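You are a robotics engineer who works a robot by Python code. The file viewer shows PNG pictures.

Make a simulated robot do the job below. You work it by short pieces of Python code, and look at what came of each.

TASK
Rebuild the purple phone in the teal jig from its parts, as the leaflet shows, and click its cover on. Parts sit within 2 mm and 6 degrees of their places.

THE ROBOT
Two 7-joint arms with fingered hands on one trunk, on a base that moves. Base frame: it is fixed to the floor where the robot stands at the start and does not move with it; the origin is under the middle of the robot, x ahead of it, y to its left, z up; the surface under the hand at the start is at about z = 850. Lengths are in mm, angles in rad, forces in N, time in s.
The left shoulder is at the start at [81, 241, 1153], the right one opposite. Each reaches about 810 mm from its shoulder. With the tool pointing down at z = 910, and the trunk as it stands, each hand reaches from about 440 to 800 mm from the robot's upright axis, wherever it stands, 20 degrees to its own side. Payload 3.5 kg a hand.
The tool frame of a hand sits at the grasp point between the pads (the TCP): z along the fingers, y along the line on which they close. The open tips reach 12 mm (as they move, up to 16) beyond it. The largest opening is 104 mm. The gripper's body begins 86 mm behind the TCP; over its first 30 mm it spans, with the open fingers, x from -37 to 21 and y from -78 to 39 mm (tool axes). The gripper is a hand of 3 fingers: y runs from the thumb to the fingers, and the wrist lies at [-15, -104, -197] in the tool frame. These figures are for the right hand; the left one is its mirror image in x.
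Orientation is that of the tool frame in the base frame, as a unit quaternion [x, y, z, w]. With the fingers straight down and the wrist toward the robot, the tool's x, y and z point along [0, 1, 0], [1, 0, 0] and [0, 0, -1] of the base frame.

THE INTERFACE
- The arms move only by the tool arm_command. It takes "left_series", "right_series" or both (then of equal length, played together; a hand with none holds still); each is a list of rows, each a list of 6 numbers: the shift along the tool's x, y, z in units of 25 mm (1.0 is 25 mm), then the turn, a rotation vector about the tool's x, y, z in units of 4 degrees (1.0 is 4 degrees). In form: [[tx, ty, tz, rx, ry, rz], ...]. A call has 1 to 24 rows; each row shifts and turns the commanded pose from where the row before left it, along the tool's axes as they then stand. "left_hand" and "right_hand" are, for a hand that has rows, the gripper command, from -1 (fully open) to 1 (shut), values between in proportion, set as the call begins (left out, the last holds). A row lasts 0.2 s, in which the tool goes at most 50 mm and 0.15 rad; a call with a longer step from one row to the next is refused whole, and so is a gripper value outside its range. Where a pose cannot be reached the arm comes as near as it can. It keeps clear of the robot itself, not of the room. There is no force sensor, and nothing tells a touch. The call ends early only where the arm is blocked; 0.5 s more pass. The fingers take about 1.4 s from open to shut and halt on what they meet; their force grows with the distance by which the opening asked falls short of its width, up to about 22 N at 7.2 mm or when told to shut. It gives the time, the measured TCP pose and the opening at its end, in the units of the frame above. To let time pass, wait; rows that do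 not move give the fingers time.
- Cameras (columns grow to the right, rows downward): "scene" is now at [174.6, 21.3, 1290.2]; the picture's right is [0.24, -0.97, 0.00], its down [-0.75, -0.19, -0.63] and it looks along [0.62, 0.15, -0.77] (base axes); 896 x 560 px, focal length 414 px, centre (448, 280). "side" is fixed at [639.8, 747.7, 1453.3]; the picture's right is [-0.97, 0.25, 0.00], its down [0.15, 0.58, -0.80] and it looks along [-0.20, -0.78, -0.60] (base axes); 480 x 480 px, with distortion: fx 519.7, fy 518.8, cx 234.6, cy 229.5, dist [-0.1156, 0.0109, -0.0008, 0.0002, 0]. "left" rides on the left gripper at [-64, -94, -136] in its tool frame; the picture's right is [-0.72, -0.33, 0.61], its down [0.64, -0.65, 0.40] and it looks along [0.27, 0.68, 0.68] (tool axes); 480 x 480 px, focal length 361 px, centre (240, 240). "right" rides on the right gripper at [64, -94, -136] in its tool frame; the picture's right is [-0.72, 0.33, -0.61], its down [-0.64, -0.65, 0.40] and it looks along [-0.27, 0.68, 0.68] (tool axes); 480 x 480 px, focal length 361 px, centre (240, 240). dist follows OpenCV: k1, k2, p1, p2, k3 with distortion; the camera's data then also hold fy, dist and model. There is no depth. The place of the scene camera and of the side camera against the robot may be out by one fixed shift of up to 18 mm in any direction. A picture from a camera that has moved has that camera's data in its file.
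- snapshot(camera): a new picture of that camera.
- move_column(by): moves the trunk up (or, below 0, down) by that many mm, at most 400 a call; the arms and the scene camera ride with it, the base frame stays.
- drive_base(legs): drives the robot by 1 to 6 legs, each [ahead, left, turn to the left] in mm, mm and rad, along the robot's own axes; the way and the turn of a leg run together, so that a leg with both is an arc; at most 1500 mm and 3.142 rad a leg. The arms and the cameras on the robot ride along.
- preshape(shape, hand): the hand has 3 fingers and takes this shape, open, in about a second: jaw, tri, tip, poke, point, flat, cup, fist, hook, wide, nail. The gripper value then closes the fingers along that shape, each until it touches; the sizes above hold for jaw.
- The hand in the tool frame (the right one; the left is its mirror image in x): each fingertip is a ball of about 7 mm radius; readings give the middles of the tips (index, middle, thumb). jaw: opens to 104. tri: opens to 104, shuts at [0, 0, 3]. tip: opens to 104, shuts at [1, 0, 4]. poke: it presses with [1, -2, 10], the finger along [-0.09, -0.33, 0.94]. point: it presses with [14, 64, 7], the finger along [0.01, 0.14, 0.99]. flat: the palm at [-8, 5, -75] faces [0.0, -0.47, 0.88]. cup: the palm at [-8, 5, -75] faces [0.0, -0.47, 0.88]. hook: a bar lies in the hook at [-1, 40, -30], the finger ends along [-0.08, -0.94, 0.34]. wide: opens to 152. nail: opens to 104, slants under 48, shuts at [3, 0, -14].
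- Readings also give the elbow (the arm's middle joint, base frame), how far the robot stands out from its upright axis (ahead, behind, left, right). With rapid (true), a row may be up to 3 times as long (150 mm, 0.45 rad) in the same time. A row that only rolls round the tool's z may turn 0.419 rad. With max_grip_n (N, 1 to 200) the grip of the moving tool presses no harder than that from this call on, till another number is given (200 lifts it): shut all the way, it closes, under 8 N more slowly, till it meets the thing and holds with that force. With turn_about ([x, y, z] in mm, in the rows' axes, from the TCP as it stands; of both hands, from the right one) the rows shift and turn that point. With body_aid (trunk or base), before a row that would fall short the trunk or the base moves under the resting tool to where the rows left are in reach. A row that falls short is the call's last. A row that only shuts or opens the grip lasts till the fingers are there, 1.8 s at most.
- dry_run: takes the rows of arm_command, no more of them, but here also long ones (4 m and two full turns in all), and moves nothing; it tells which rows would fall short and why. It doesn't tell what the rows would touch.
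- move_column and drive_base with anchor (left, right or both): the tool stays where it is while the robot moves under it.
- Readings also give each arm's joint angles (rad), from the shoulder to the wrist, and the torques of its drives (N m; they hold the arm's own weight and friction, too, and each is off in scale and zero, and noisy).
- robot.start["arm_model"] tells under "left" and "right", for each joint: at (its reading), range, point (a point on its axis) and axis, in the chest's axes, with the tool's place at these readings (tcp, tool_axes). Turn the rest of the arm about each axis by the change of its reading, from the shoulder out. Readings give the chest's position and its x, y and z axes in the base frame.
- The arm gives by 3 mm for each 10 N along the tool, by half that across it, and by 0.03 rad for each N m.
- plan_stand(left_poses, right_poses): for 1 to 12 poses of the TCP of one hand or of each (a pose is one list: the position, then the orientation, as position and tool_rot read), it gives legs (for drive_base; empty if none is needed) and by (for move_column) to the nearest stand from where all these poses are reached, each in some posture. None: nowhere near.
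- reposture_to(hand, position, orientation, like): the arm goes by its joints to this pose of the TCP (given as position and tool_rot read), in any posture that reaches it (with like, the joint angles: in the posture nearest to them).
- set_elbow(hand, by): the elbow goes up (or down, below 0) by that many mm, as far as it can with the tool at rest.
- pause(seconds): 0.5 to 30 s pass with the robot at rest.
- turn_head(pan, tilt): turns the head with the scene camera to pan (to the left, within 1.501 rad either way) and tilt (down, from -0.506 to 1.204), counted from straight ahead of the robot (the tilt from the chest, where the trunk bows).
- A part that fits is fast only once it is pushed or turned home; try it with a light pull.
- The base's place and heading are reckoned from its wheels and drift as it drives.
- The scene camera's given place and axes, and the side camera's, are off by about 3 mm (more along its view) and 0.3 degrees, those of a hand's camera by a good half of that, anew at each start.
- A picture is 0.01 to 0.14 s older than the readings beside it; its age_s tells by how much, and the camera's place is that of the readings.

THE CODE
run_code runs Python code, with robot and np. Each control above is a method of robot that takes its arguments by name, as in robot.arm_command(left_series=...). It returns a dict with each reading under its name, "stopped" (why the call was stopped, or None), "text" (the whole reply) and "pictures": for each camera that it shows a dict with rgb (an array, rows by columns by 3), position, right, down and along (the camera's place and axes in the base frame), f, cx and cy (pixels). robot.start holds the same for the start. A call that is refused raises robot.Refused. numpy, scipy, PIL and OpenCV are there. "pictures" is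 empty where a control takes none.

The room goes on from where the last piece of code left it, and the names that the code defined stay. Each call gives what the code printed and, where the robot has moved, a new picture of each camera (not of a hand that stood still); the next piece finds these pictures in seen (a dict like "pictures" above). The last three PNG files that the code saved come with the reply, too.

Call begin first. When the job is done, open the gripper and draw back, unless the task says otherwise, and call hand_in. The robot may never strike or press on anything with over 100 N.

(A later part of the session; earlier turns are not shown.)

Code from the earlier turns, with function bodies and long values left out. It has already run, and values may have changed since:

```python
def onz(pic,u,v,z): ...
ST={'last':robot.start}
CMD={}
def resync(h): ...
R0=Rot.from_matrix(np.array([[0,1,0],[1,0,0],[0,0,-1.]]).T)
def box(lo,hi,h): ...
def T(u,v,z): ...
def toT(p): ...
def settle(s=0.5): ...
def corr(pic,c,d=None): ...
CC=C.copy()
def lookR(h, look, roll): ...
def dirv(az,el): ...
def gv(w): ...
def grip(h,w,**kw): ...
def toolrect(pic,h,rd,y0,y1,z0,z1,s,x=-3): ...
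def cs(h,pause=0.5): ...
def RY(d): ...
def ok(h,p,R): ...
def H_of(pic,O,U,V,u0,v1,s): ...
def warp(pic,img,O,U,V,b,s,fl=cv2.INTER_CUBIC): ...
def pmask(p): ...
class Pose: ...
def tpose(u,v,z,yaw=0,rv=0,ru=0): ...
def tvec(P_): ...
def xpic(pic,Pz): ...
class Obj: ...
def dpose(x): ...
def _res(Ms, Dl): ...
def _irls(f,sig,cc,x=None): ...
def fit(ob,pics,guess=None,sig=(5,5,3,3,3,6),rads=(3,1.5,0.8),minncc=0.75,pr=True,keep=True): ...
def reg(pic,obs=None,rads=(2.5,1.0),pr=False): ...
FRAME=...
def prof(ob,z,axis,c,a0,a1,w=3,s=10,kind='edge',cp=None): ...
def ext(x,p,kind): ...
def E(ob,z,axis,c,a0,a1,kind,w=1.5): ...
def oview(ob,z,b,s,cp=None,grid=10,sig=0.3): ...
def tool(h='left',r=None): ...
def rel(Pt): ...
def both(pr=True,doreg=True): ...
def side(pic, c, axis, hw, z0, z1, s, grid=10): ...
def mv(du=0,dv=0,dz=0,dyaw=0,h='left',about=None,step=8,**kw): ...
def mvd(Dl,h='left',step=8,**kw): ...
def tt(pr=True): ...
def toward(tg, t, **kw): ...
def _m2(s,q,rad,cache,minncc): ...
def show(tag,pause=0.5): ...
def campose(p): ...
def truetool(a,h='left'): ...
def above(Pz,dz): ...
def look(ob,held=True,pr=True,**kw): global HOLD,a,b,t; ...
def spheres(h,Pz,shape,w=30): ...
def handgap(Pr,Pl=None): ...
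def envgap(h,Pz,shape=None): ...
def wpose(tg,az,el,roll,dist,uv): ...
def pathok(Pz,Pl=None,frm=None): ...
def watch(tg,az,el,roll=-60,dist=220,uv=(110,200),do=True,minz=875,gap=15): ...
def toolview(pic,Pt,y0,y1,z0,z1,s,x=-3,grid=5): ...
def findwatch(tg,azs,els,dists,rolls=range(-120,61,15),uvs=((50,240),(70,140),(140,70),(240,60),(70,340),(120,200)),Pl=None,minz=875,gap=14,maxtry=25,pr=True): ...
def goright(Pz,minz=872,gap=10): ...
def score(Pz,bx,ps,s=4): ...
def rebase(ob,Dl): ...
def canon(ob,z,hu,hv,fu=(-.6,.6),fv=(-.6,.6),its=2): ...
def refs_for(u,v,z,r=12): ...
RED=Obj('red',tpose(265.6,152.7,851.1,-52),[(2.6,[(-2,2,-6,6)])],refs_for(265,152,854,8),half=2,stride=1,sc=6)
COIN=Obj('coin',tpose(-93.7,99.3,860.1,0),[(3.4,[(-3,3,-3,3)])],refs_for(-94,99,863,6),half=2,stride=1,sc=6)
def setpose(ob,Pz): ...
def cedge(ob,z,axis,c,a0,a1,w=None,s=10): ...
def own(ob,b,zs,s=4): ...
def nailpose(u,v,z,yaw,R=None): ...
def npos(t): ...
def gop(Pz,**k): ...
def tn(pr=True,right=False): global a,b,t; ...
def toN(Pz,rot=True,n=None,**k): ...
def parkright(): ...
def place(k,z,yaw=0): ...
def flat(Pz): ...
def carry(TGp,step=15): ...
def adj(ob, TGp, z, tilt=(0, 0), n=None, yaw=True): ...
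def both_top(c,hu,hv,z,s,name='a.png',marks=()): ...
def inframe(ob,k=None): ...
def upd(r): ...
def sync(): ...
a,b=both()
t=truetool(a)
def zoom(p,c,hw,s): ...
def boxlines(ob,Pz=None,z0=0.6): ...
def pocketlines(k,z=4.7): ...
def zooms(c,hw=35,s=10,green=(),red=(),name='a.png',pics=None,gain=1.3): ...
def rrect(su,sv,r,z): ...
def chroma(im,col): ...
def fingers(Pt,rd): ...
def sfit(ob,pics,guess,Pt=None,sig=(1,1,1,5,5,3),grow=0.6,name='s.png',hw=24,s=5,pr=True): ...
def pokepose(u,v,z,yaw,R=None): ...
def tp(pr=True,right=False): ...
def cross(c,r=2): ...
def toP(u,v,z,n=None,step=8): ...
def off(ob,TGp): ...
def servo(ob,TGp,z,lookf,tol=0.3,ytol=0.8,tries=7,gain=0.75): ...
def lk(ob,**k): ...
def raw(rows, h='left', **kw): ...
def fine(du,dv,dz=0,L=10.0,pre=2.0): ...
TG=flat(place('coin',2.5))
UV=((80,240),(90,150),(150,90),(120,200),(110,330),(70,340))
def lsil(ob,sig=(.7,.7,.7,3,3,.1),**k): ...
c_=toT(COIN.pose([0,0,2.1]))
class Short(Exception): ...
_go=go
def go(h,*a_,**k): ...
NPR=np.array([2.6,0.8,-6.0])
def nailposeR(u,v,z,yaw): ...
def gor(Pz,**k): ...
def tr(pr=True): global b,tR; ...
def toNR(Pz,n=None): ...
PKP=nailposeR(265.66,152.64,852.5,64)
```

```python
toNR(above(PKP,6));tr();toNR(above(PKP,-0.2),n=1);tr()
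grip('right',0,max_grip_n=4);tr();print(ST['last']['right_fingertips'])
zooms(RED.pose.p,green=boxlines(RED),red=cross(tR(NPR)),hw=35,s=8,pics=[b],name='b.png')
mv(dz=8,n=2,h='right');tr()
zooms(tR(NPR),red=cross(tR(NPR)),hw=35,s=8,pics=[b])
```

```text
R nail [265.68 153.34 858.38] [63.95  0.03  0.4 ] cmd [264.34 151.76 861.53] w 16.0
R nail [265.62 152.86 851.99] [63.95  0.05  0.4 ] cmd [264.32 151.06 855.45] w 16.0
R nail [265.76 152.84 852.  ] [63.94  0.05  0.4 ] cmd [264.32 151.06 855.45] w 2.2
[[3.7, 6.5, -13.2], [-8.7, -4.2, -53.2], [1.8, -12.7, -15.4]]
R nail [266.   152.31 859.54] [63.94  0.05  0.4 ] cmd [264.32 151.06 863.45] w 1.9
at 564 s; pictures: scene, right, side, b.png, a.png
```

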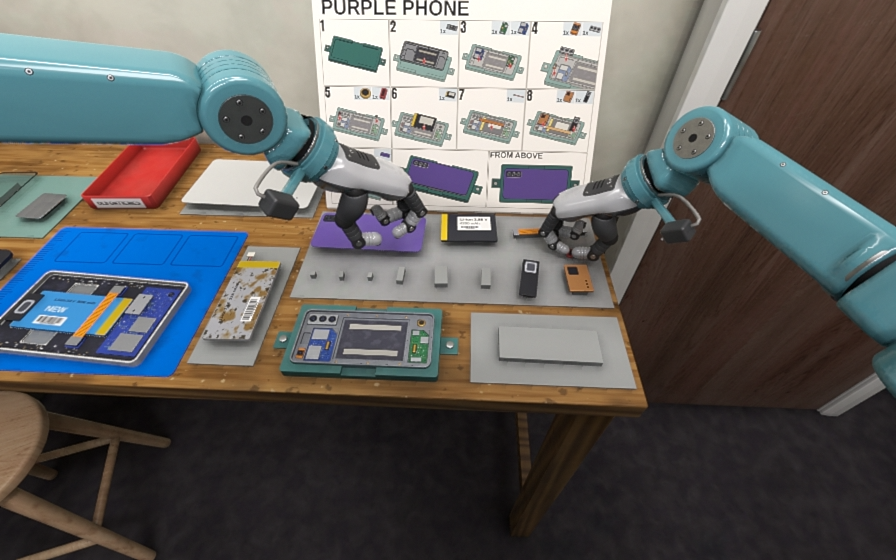

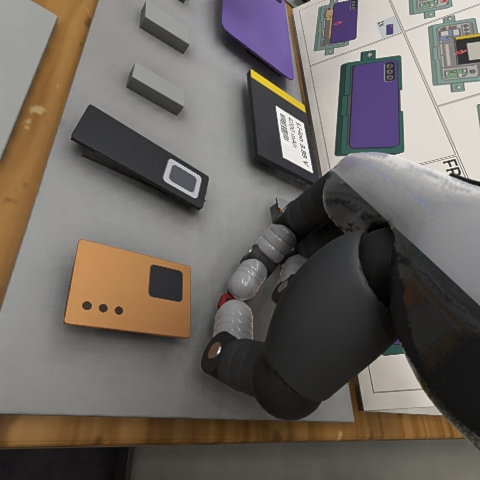

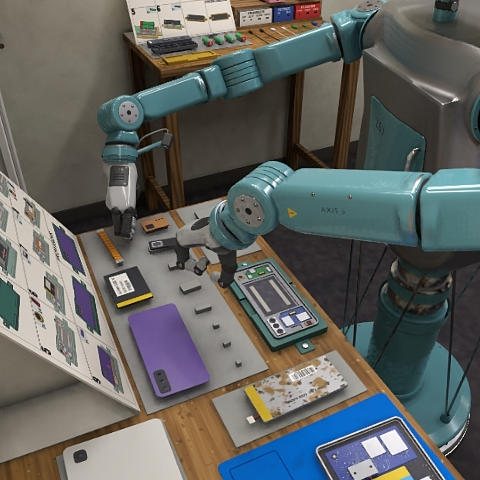

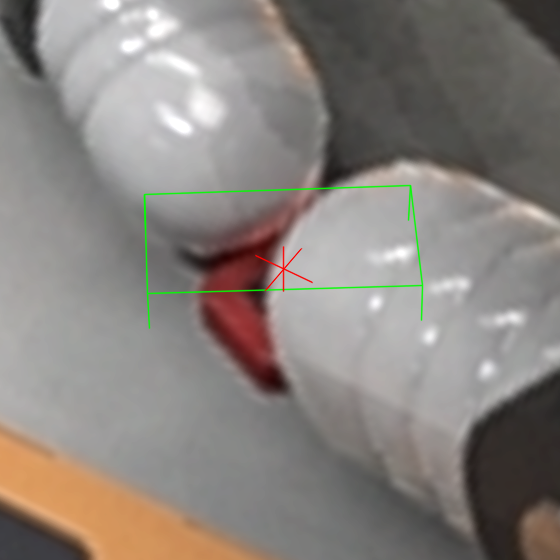

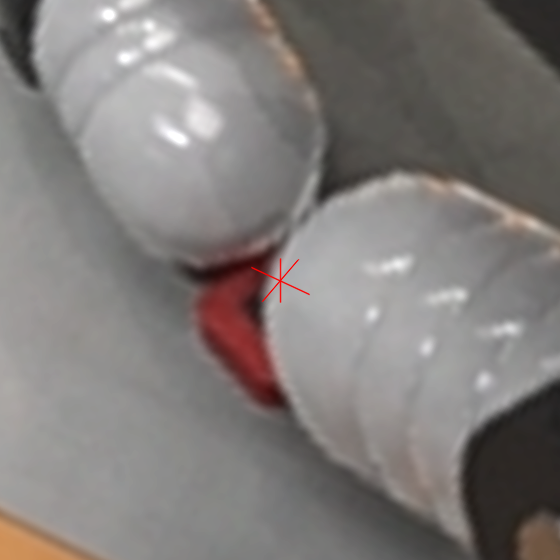

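```python
mv(dz=22,h='right')
print([toT(onz(corr(seen['scene'],CC[2]),*q,860.7)) for q in((499,326),(598,328),(602,362),(499,358))])
Q=nailposeR(195,10,861.2,90)
CMD['right']=(tR.p+[0,0,22],CMD['right'][1])
print(ok('right',Q.p,Q.R))
gor(above(Q,22),step=12);tr()
toNR(above(Q,4));tr();toNR(Q,n=1);tr()
grip('right',13);mv(dz=20,h='right');mv(dv=20,dz=5,h='right');tr()
fit(RED,[b],guess=tpose(196.5,10,860.1,0),sig=(3,3,.1,.3,.3,10))
zooms(RED.pose.p,green=boxlines(RED),hw=35,s=8,pics=[b])
```

```text
[array([162.55,  19.24, 860.7 ]), array([284.87,  21.34, 860.7 ]), array([280.18, -26.7 , 860.7 ]), array([160.84, -26.4 , 860.7 ])]
ok
R nail [194.7    8.6  883.23] [90.02  0.06  0.12] cmd [195.   10.  883.2] w 1.9
R nail [194.53  10.75 864.98] [90.01  0.04  0.13] cmd [195.3   11.4  865.17] w 1.9
R nail [194.76   9.75 861.66] [90.01  0.06  0.12] cmd [195.77  10.65 861.39] w 1.9
R nail [194.58  30.36 887.05] [90.01  0.06  0.14] cmd [195.77  30.65 886.39] w 12.7
red u 198.38 v 11.41 z 860.10 yaw 3.14 rotV 0.03 rotU 0.02 | n [65] inl 65 med 0.05 sd [0.08 0.12 0.1  0.3  0.3  0.96]
at 575 s; pictures: scene, right, side, a.png
```

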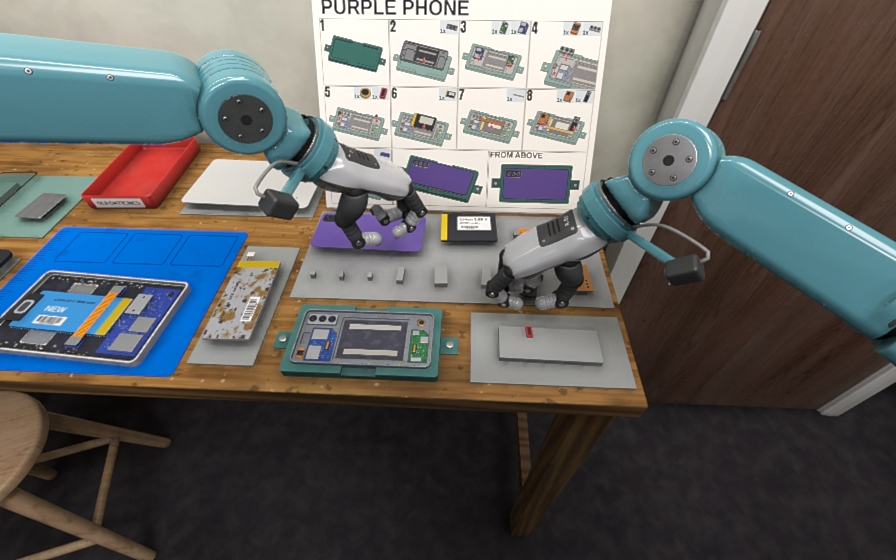

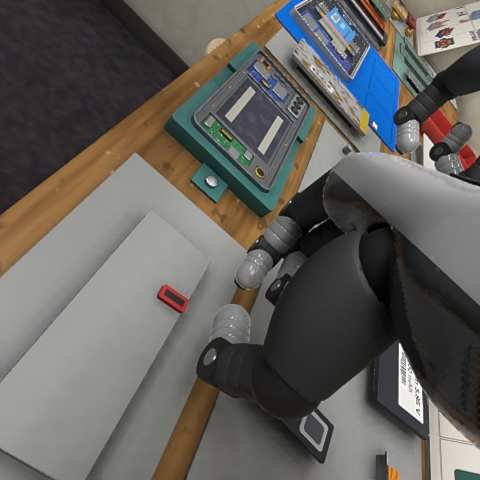

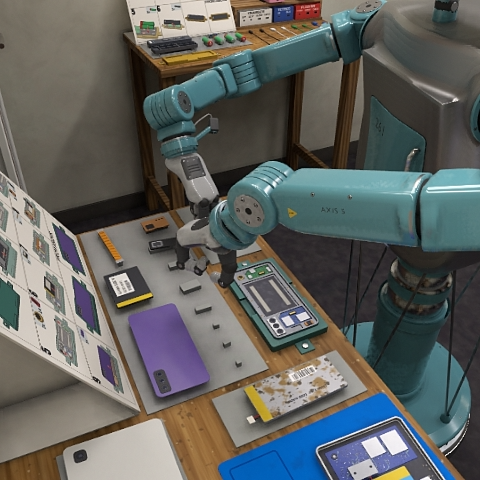

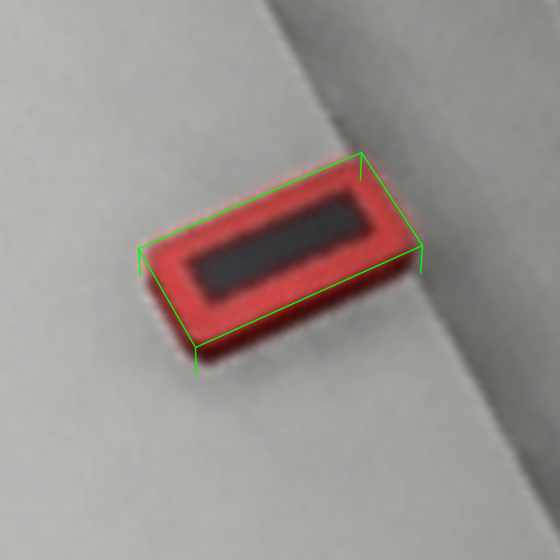

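```python
import inspect
mv(dz=50,h='right',step=15)
upd(robot.preshape(shape='fist',hand='right'))
print(parkright())
print('R',toT(CMD['right'][0]))
print(RED.pose)
Pp=nailpose(198.38,11.41,861.5,-87)
print(ok('left',Pp.p,Pp.R), ok('left',above(Pp,40).p,Pp.R))
W=findwatch(T(198.38,11.41,863),[10,25,40,-10],[35,45,55],[110,130,150],Pl=[Pp,above(Pp,40)],minz=885)
```

```text
True
R [ 250.   10. 1000.]
u 198.38 v 11.41 z 860.10 yaw 3.14 rotV 0.03 rotU 0.02
ok ok
no view 0
at 581 s; pictures: scene, right, side
```

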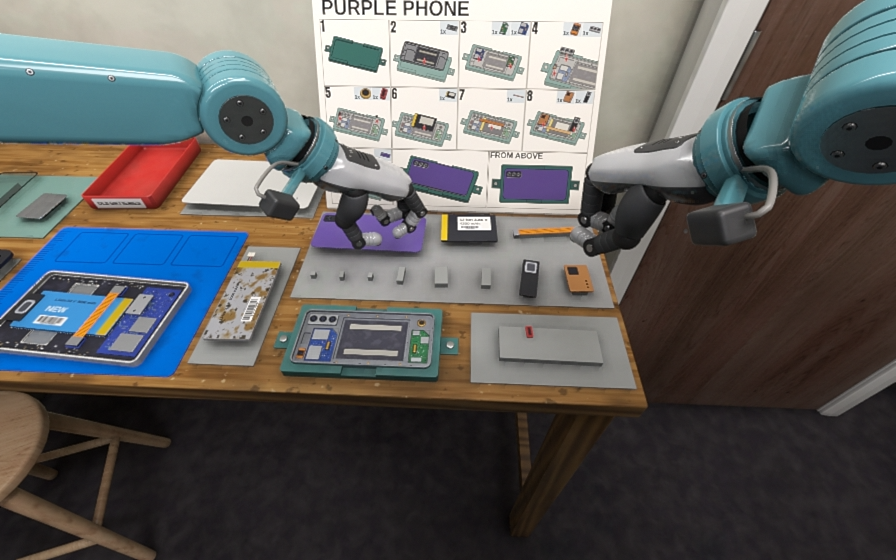

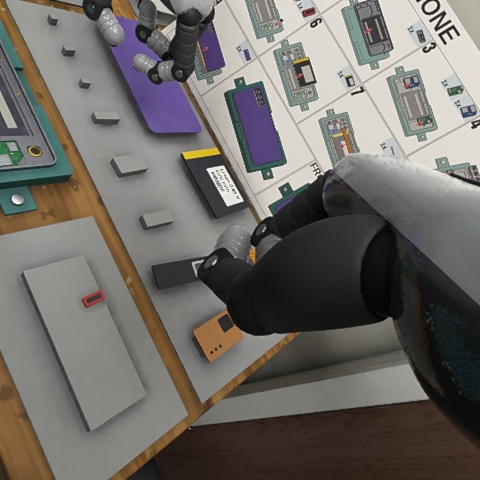

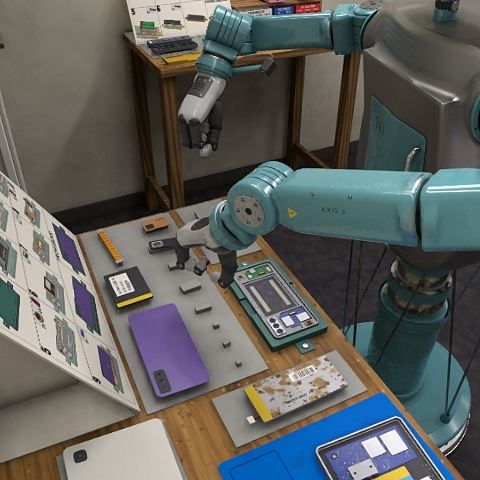

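```python
W=findwatch(T(198.38,11.41,863),[25,40,10,60,80,-10],[35,45,55],[130,160,190,220],uvs=UV,Pl=[Pp,above(Pp,40)],minz=885)
```

```text
view (25, 35, 15, 220, (70, 340)) [280.25  -8.04 889.82] gap 14
at 581 s; pictures: scene, side
```

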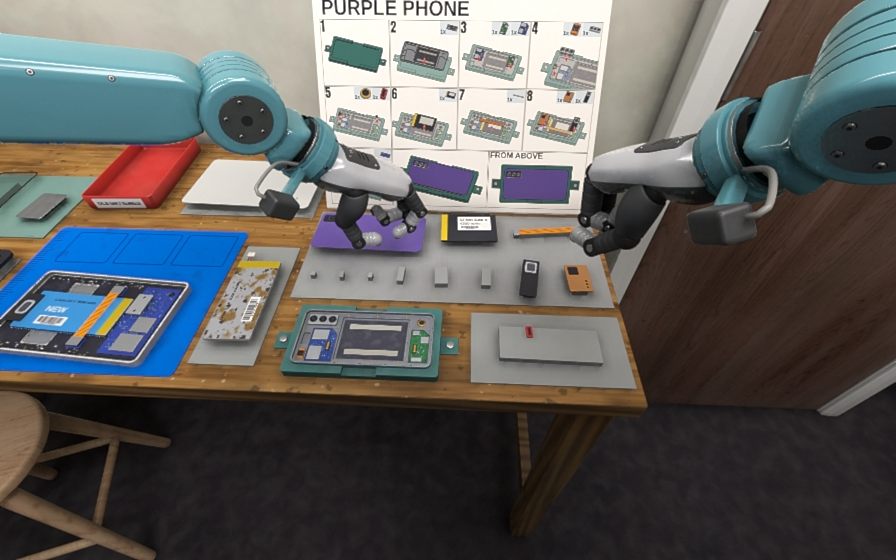

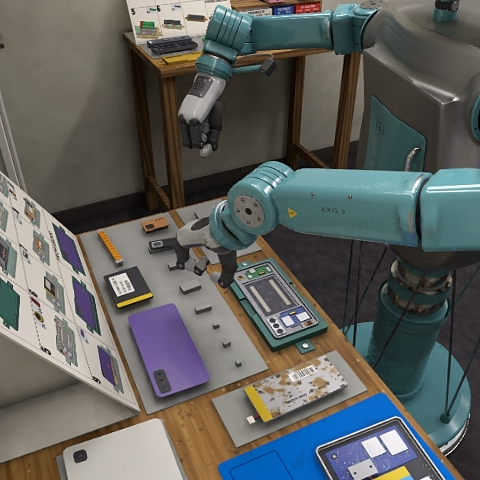

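```python
gop(above(Pp,60))
gop(above(Pp,25))
print(goright(W))
tn(right=True)
f=fit(RED,[a,b],keep=False)
print(RED.pose)
zooms(T(198.4,11.4,868),hw=45,s=6,green=boxlines(RED))
```

```text
True
nail [198.31  10.46 885.31 -86.97   0.14   0.  ] cmd [198.38  11.41 886.5 ] w 13.8
red u 198.35 v 11.35 z 860.07 yaw 2.91 rotV 0.59 rotU 0.76 | n [43, 65] inl 106 med 0.08 sd [0.13 0.13 0.08 0.78 1.85 0.94]
u 198.38 v 11.41 z 860.10 yaw 3.14 rotV 0.03 rotU 0.02
at 588 s; pictures: scene, right, left, side, a.png
```

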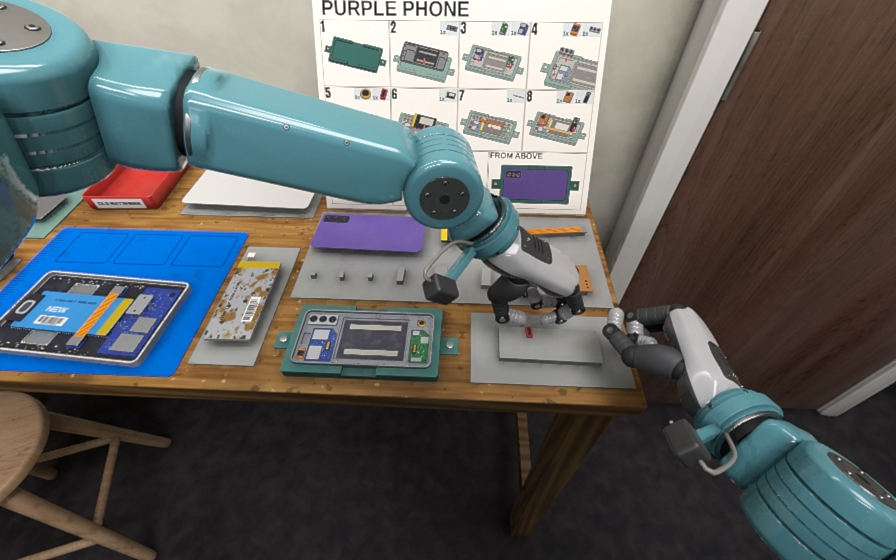

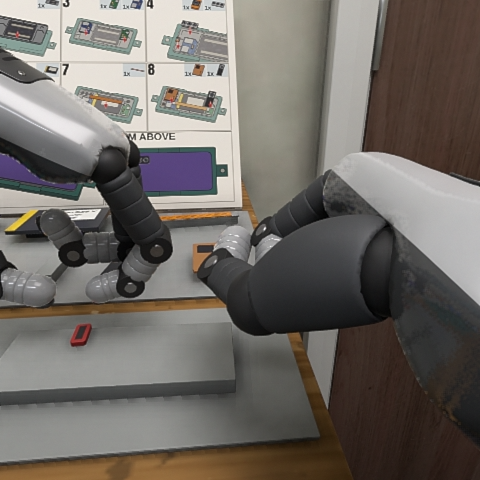

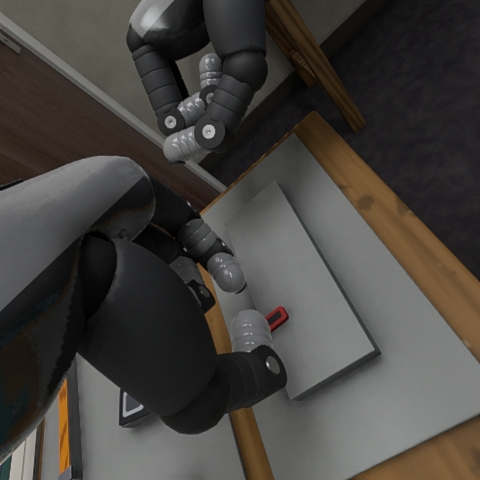

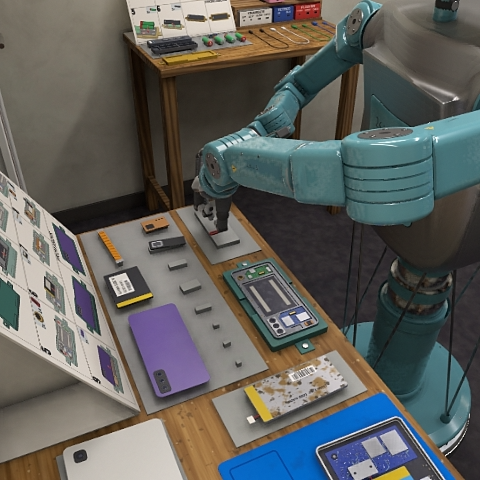

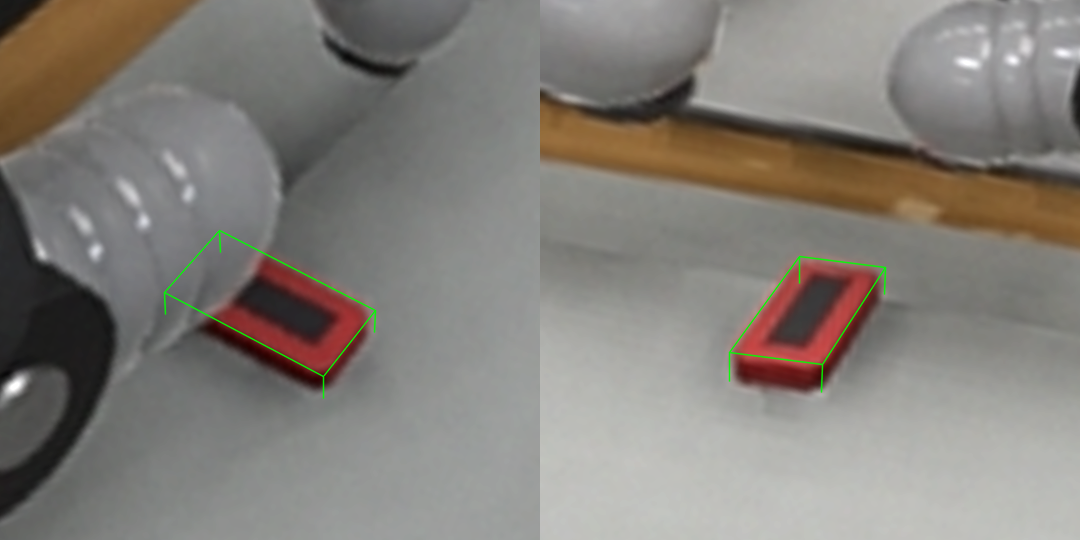

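```python
Pp=nailpose(198.45,10.4,861.5,-87)
toN(above(Pp,7));tn()
toN(above(Pp,0.3),n=2);tn(right=True)
zooms(T(198.4,11.4,864),hw=35,s=7,green=boxlines(RED))
```

```text
nail [198.06  10.14 868.6  -86.98   0.16  -0.02] cmd [198.52  11.35 869.69] w 13.8
nail [198.6   10.56 862.23 -86.97  -0.31  -0.04] cmd [198.91  11.61 862.89] w 13.8
at 591 s; pictures: scene, left, side, a.png
```

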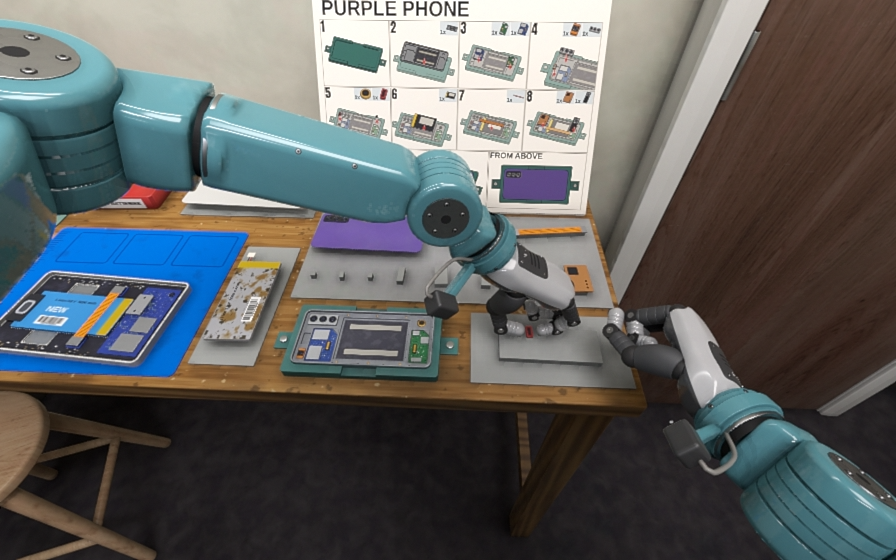

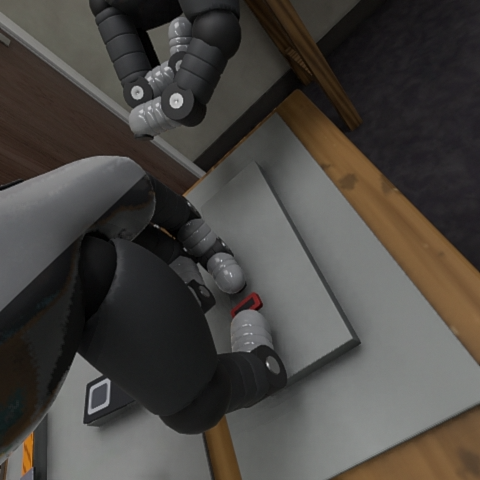

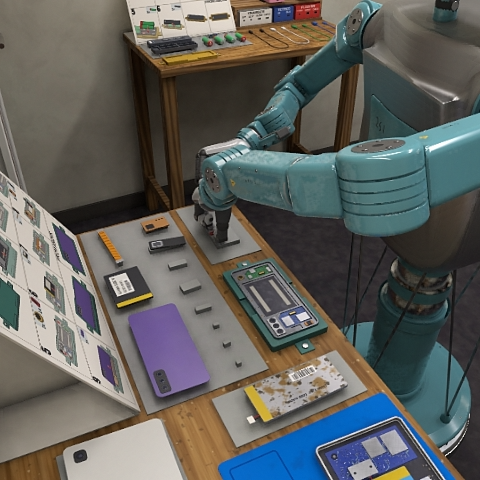

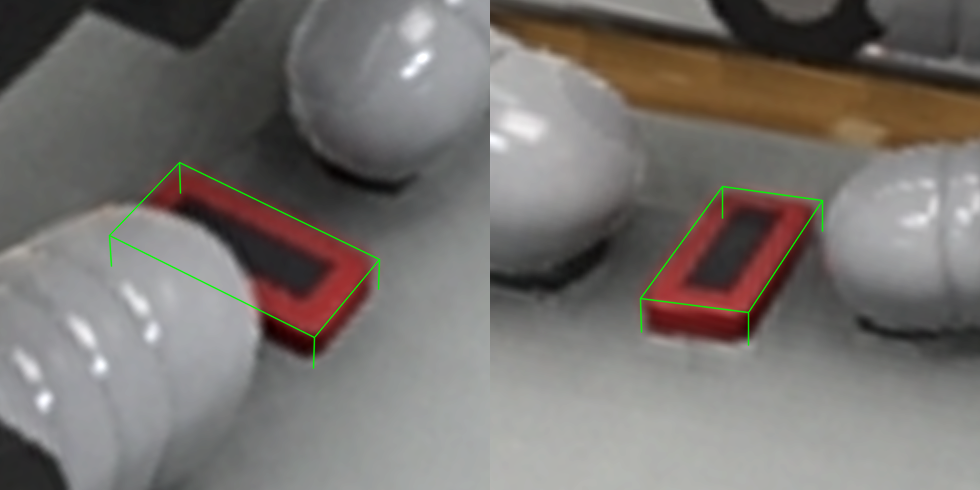

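```python
raw([[0,0,1.04,0,0,0]]);tn()
r=grip('left',-5,max_grip_n=4);print(r['left_grip_width'])
tn(right=True)
HOLD=t.inv()*RED.pose
f=fit(RED,[a,b]);HOLD=t.inv()*RED.pose;print('hold',HOLD.p)
raw([[0,0,-4,0,0,0],[0,0,-4,0,0,0]])
look(RED);print('hold',HOLD.p)
zooms(RED.pose.p,hw=35,s=7,green=boxlines(RED))
```

```text
nail [198.81  10.61 861.17 -87.    -0.31  -0.04] cmd [198.92  11.6  861.85] w 13.8
3.0
nail [198.81  10.6  861.55 -86.99  -0.28  -0.04] cmd [198.92  11.6  861.85] w 3.1
red u 198.62 v 4.98 z 864.89 yaw 0.23 rotV 0.43 rotU 0.67 | n [7, 23] inl 29 med 0.13 sd [0.21 0.57 0.28 2.38 2.82 3.36]
hold [-8.22  0.31 -9.31]
red u 198.87 v 2.97 z 874.15 yaw 3.64 rotV 0.86 rotU 1.46 | n [4, 16] inl 17 med 0.09 sd [0.24 0.74 0.32 2.81 2.87 3.78]
   tool [197.3   13.18 863.82 -86.98  -0.4   -0.01] cmd [197.98  14.17 863.84] w 2.7
hold [-10.34   1.03 -10.27]
at 595 s; pictures: scene, left, side, a.png
```

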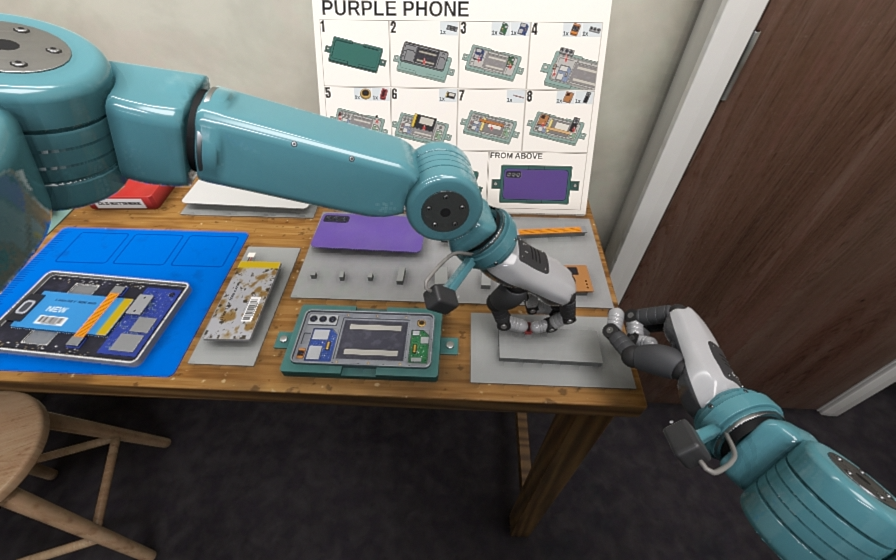

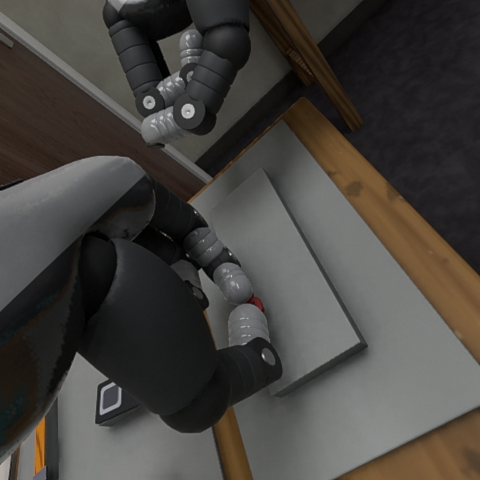

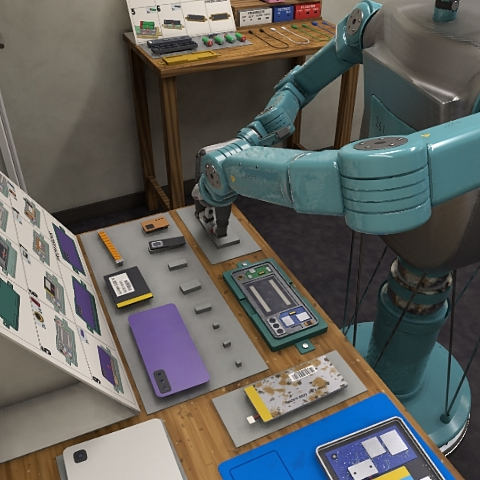

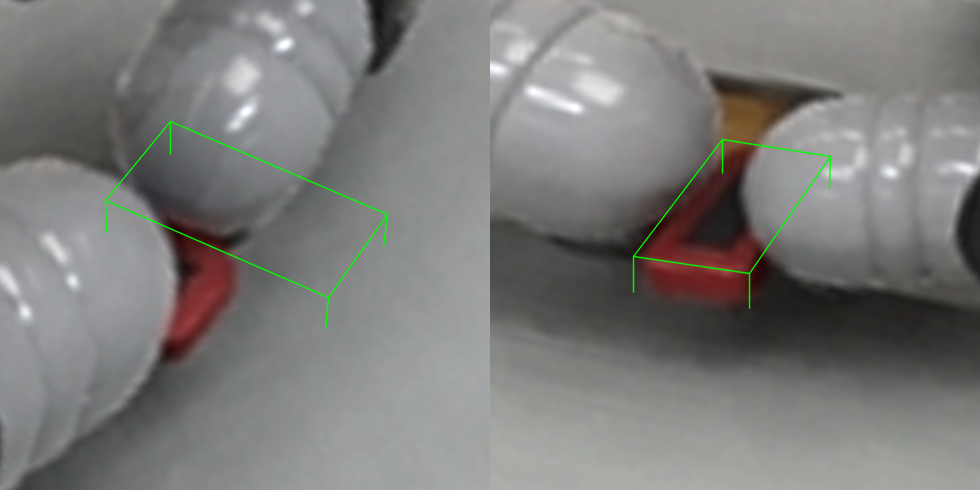

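```python
tcl=nailpose(198.81,10.6,861.55,-87)
setp=tpose(198.6,11.38,860.1,3.0)
HOLD=tcl.inv()*setp;print(HOLD.p)
RED.pose=t*HOLD
TG=flat(place('red',2.4));print('TG',TG)
lsil(RED,sig=(.7,.7,.7,3,3,2))
print((t.inv()*RED.pose).p)
```

```text
[-1.81  0.63 -4.55]
TG u -74.43 v -8.23 z 858.25 yaw -0.00 rotV 0.00 rotU 0.00
nail [198.29  10.59 869.7  -86.98  -0.4   -0.02] cmd [198.91  11.65 869.85] w 2.7
dead reck u 198.08 v 11.36 z 868.25 yaw 3.02 rotV 0.02 rotU -0.40
sil red u 195.56 v 11.43 z 868.53 yaw 1.32 rotV -0.81 rotU 1.93 sd [0.18 0.17 0.19 1.73 2.41 1.56]
centre [195.53  11.36 870.63] target [-74.43  -8.23]
[-1.61 -1.88 -4.84]
at 595 s; pictures: scene, side, a.png
```

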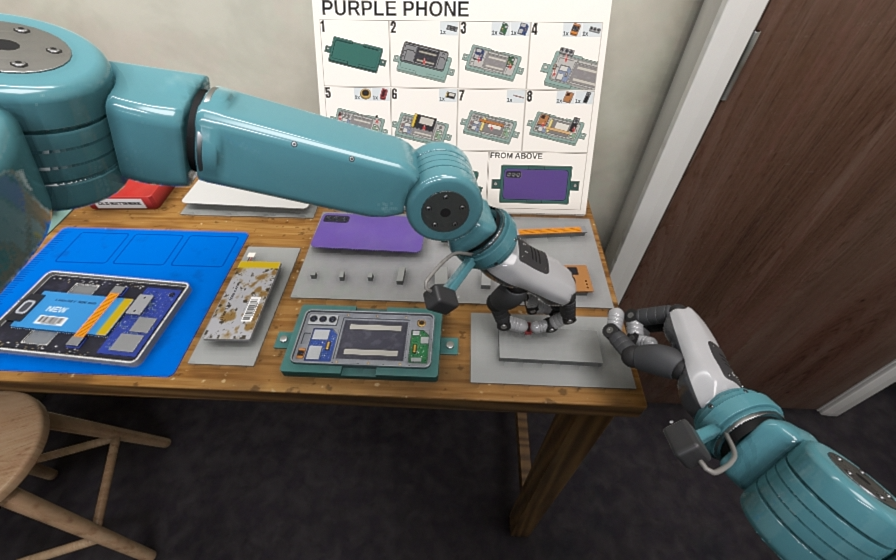

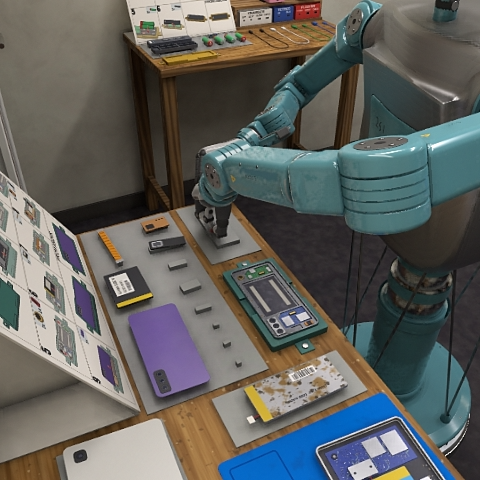

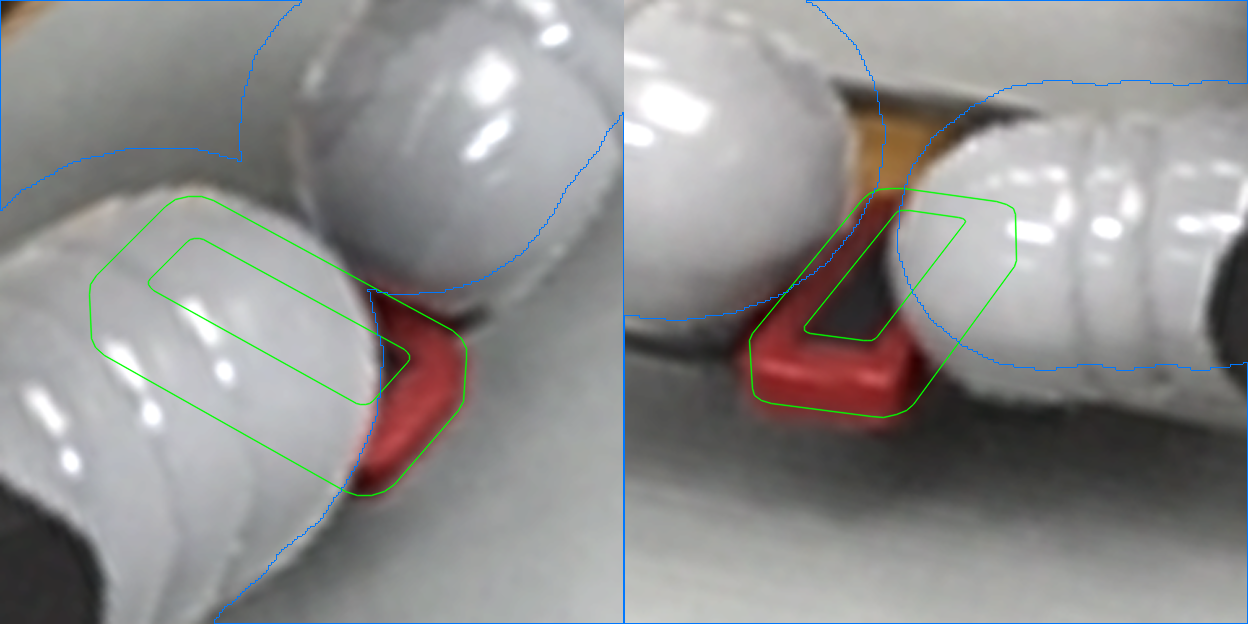

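```python
HOLD=t.inv()*RED.pose
mv(dz=25,step=12)
tn(False)
q=above(TG,45)*HOLD.inv();print(rel(q),ok('left',q.p,q.R))
carry(above(TG,45),step=25)
tn()
qf=above(TG,6)*HOLD.inv()
W=findwatch(TG.p+[0,0,4],[15,25,5,40],[30,38,45,55],[130,150,170,190,220],uvs=UV,Pl=[qf,above(qf,40)],minz=885)
```

```text
[-72.66  -6.77 898.32 -88.3   -2.3   -0.89] ok
nail [-73.25  -9.66 903.46 -88.39  -2.4   -0.87] cmd [-70.97  -7.9  904.35] w 2.7
view (15, 30, -45, 220, (90, 150)) [ 29.79 -49.33 887.62] gap 21
at 600 s; pictures: scene, left, side
```

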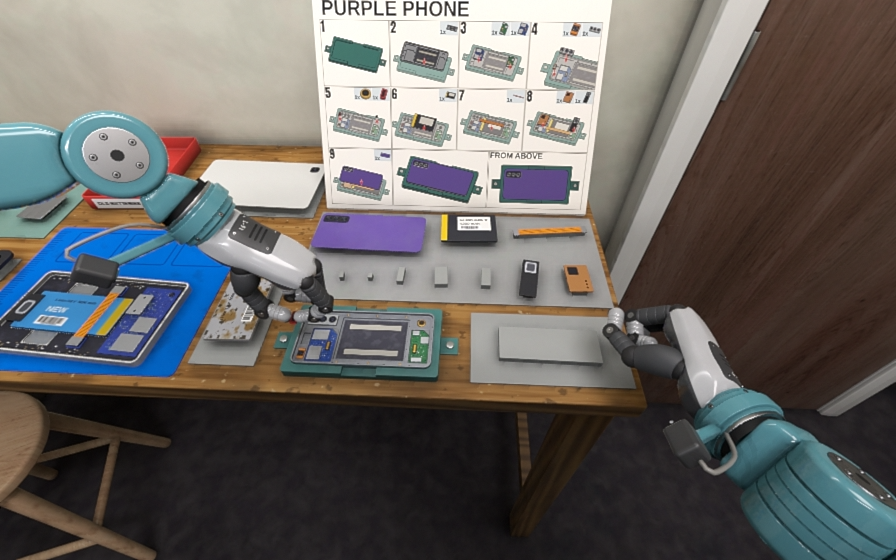

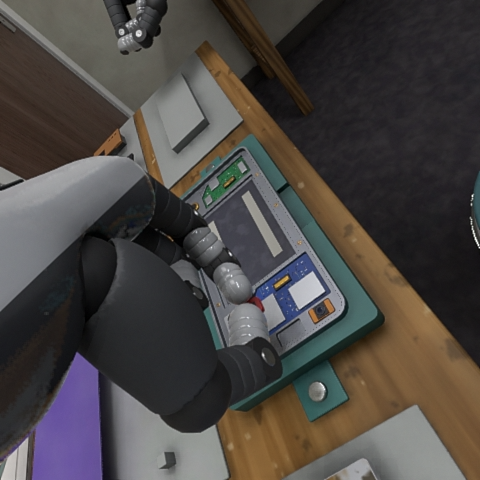

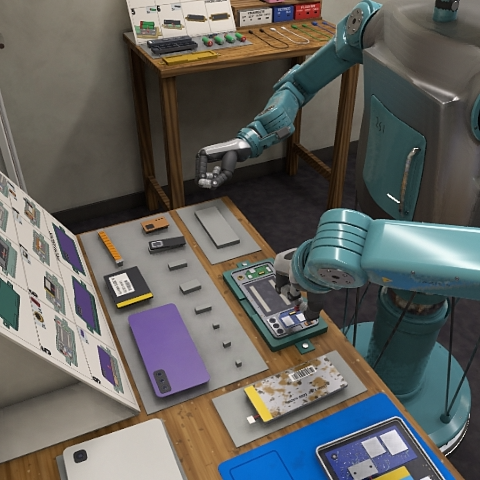

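```python
HOLD=Pose(HOLD.p,(tcl.inv()*setp).R)
print(goright(W))
carry(above(TG,14),step=10)
lsil(RED,sig=(.7,.7,.7,1,1,2))
print((t.inv()*RED.pose).p)
```

```text
True
nail [-71.16  -8.82 873.16 -89.66   0.02   0.28] cmd [-69.47  -7.45 874.3 ] w 2.7
dead reck u -73.84 v -7.84 z 871.98 yaw 0.34 rotV -0.28 rotU 0.02
sil red u -73.61 v -7.63 z 871.39 yaw -0.08 rotV -0.38 rotU 0.21 sd [0.14 0.16 0.16 0.87 0.97 1.5 ]
centre [-73.63  -7.64 873.49] target [-74.43  -8.23]
[-1.39 -1.66 -4.24]
at 604 s; pictures: scene, right, left, side, a.png
```

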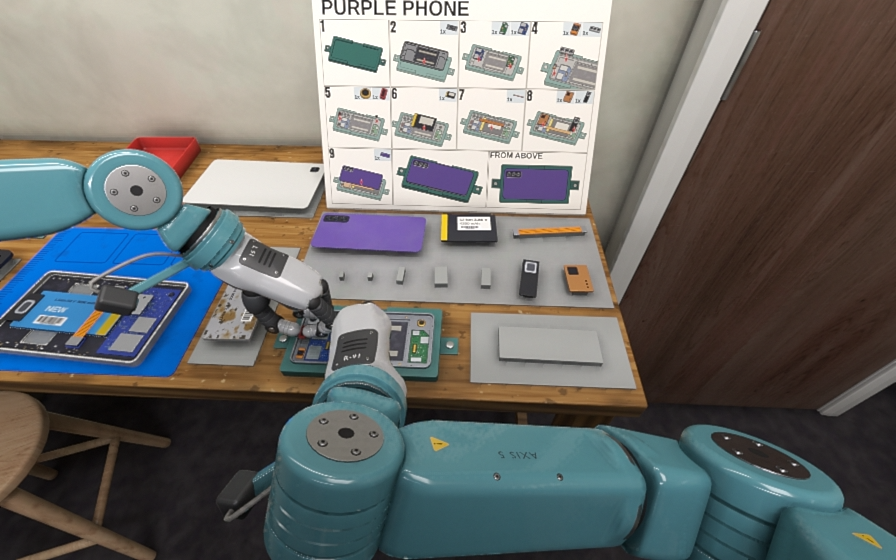

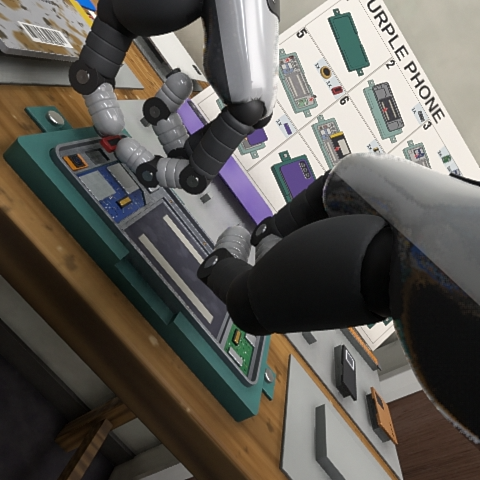

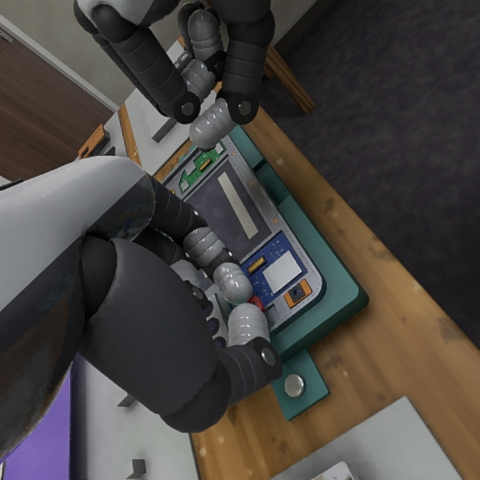

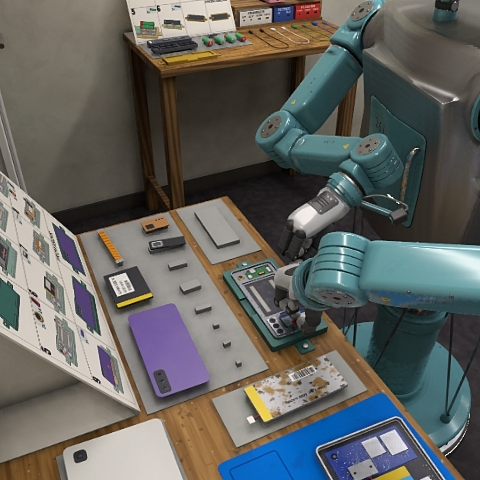

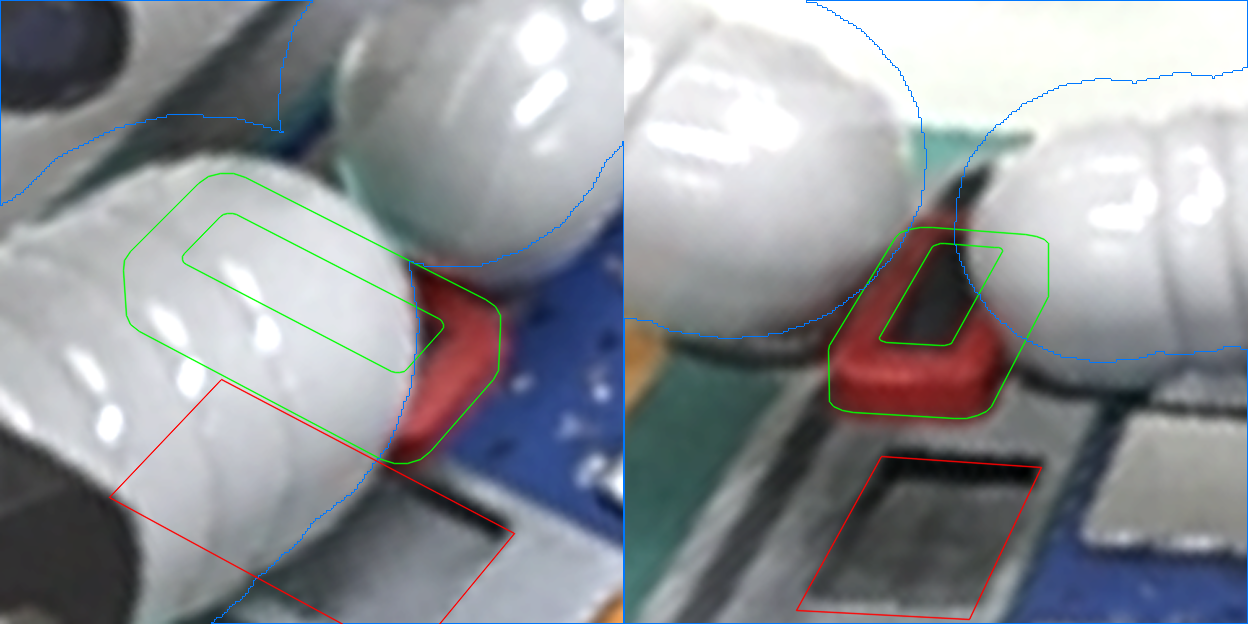

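```python
sfit(RED,[a,b],t*HOLD,t,sig=(1,1,1,12,12,3),name='a.png',hw=30,s=4,grow=0.1)
print(toT(RED.pose([0,0,2.1])),(t.inv()*RED.pose).p)
zooms(RED.pose.p,hw=22,s=11,name='b.png')
```

```text
sil red u -73.39 v -7.54 z 871.45 yaw -0.96 rotV -3.93 rotU 1.34 sd [0.25 0.18 0.21 1.91 3.95 1.92]
[-73.53  -7.59 873.54] [-1.31 -1.43 -4.3 ]
at 604 s; pictures: a.png, b.png
```

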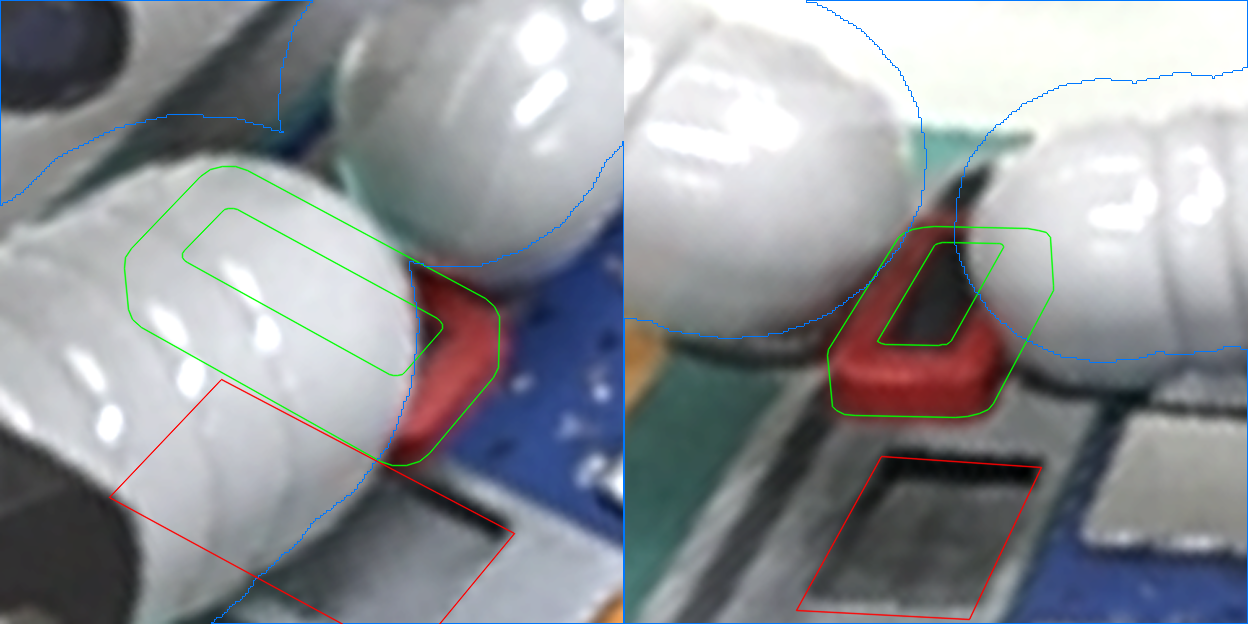

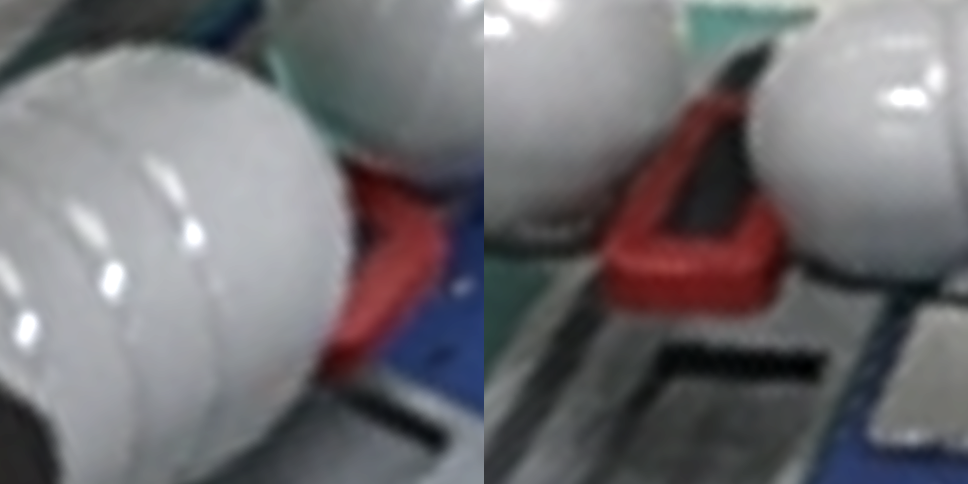

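```python
cR=t.inv()(T(-73.57,-7.62,873.5))
HOLD=Pose(cR-HOLD.R.apply([0,0,2.1]),HOLD.R)
mv(du=-0.9,dv=-0.6,dz=-6.2,n=2)
lsil(RED,sig=(.5,.5,.5,2,4,1.5))
print('dead centre',toT(t(cR)))
```

```text
nail [-71.96  -9.76 866.34 -89.63   0.06   0.28] cmd [-70.37  -8.05 868.1 ] w 2.7
dead reck u -74.36 v -8.56 z 864.59 yaw 0.37 rotV -0.28 rotU 0.06
sil red u -74.41 v -8.55 z 864.52 yaw 0.10 rotV -0.26 rotU 0.39 sd [0.17 0.16 0.17 1.36 2.77 1.24]
centre [-74.42  -8.56 866.62] target [-74.43  -8.23]
dead centre [-74.37  -8.56 866.69]
at 605 s; pictures: scene, left, side, a.png
```

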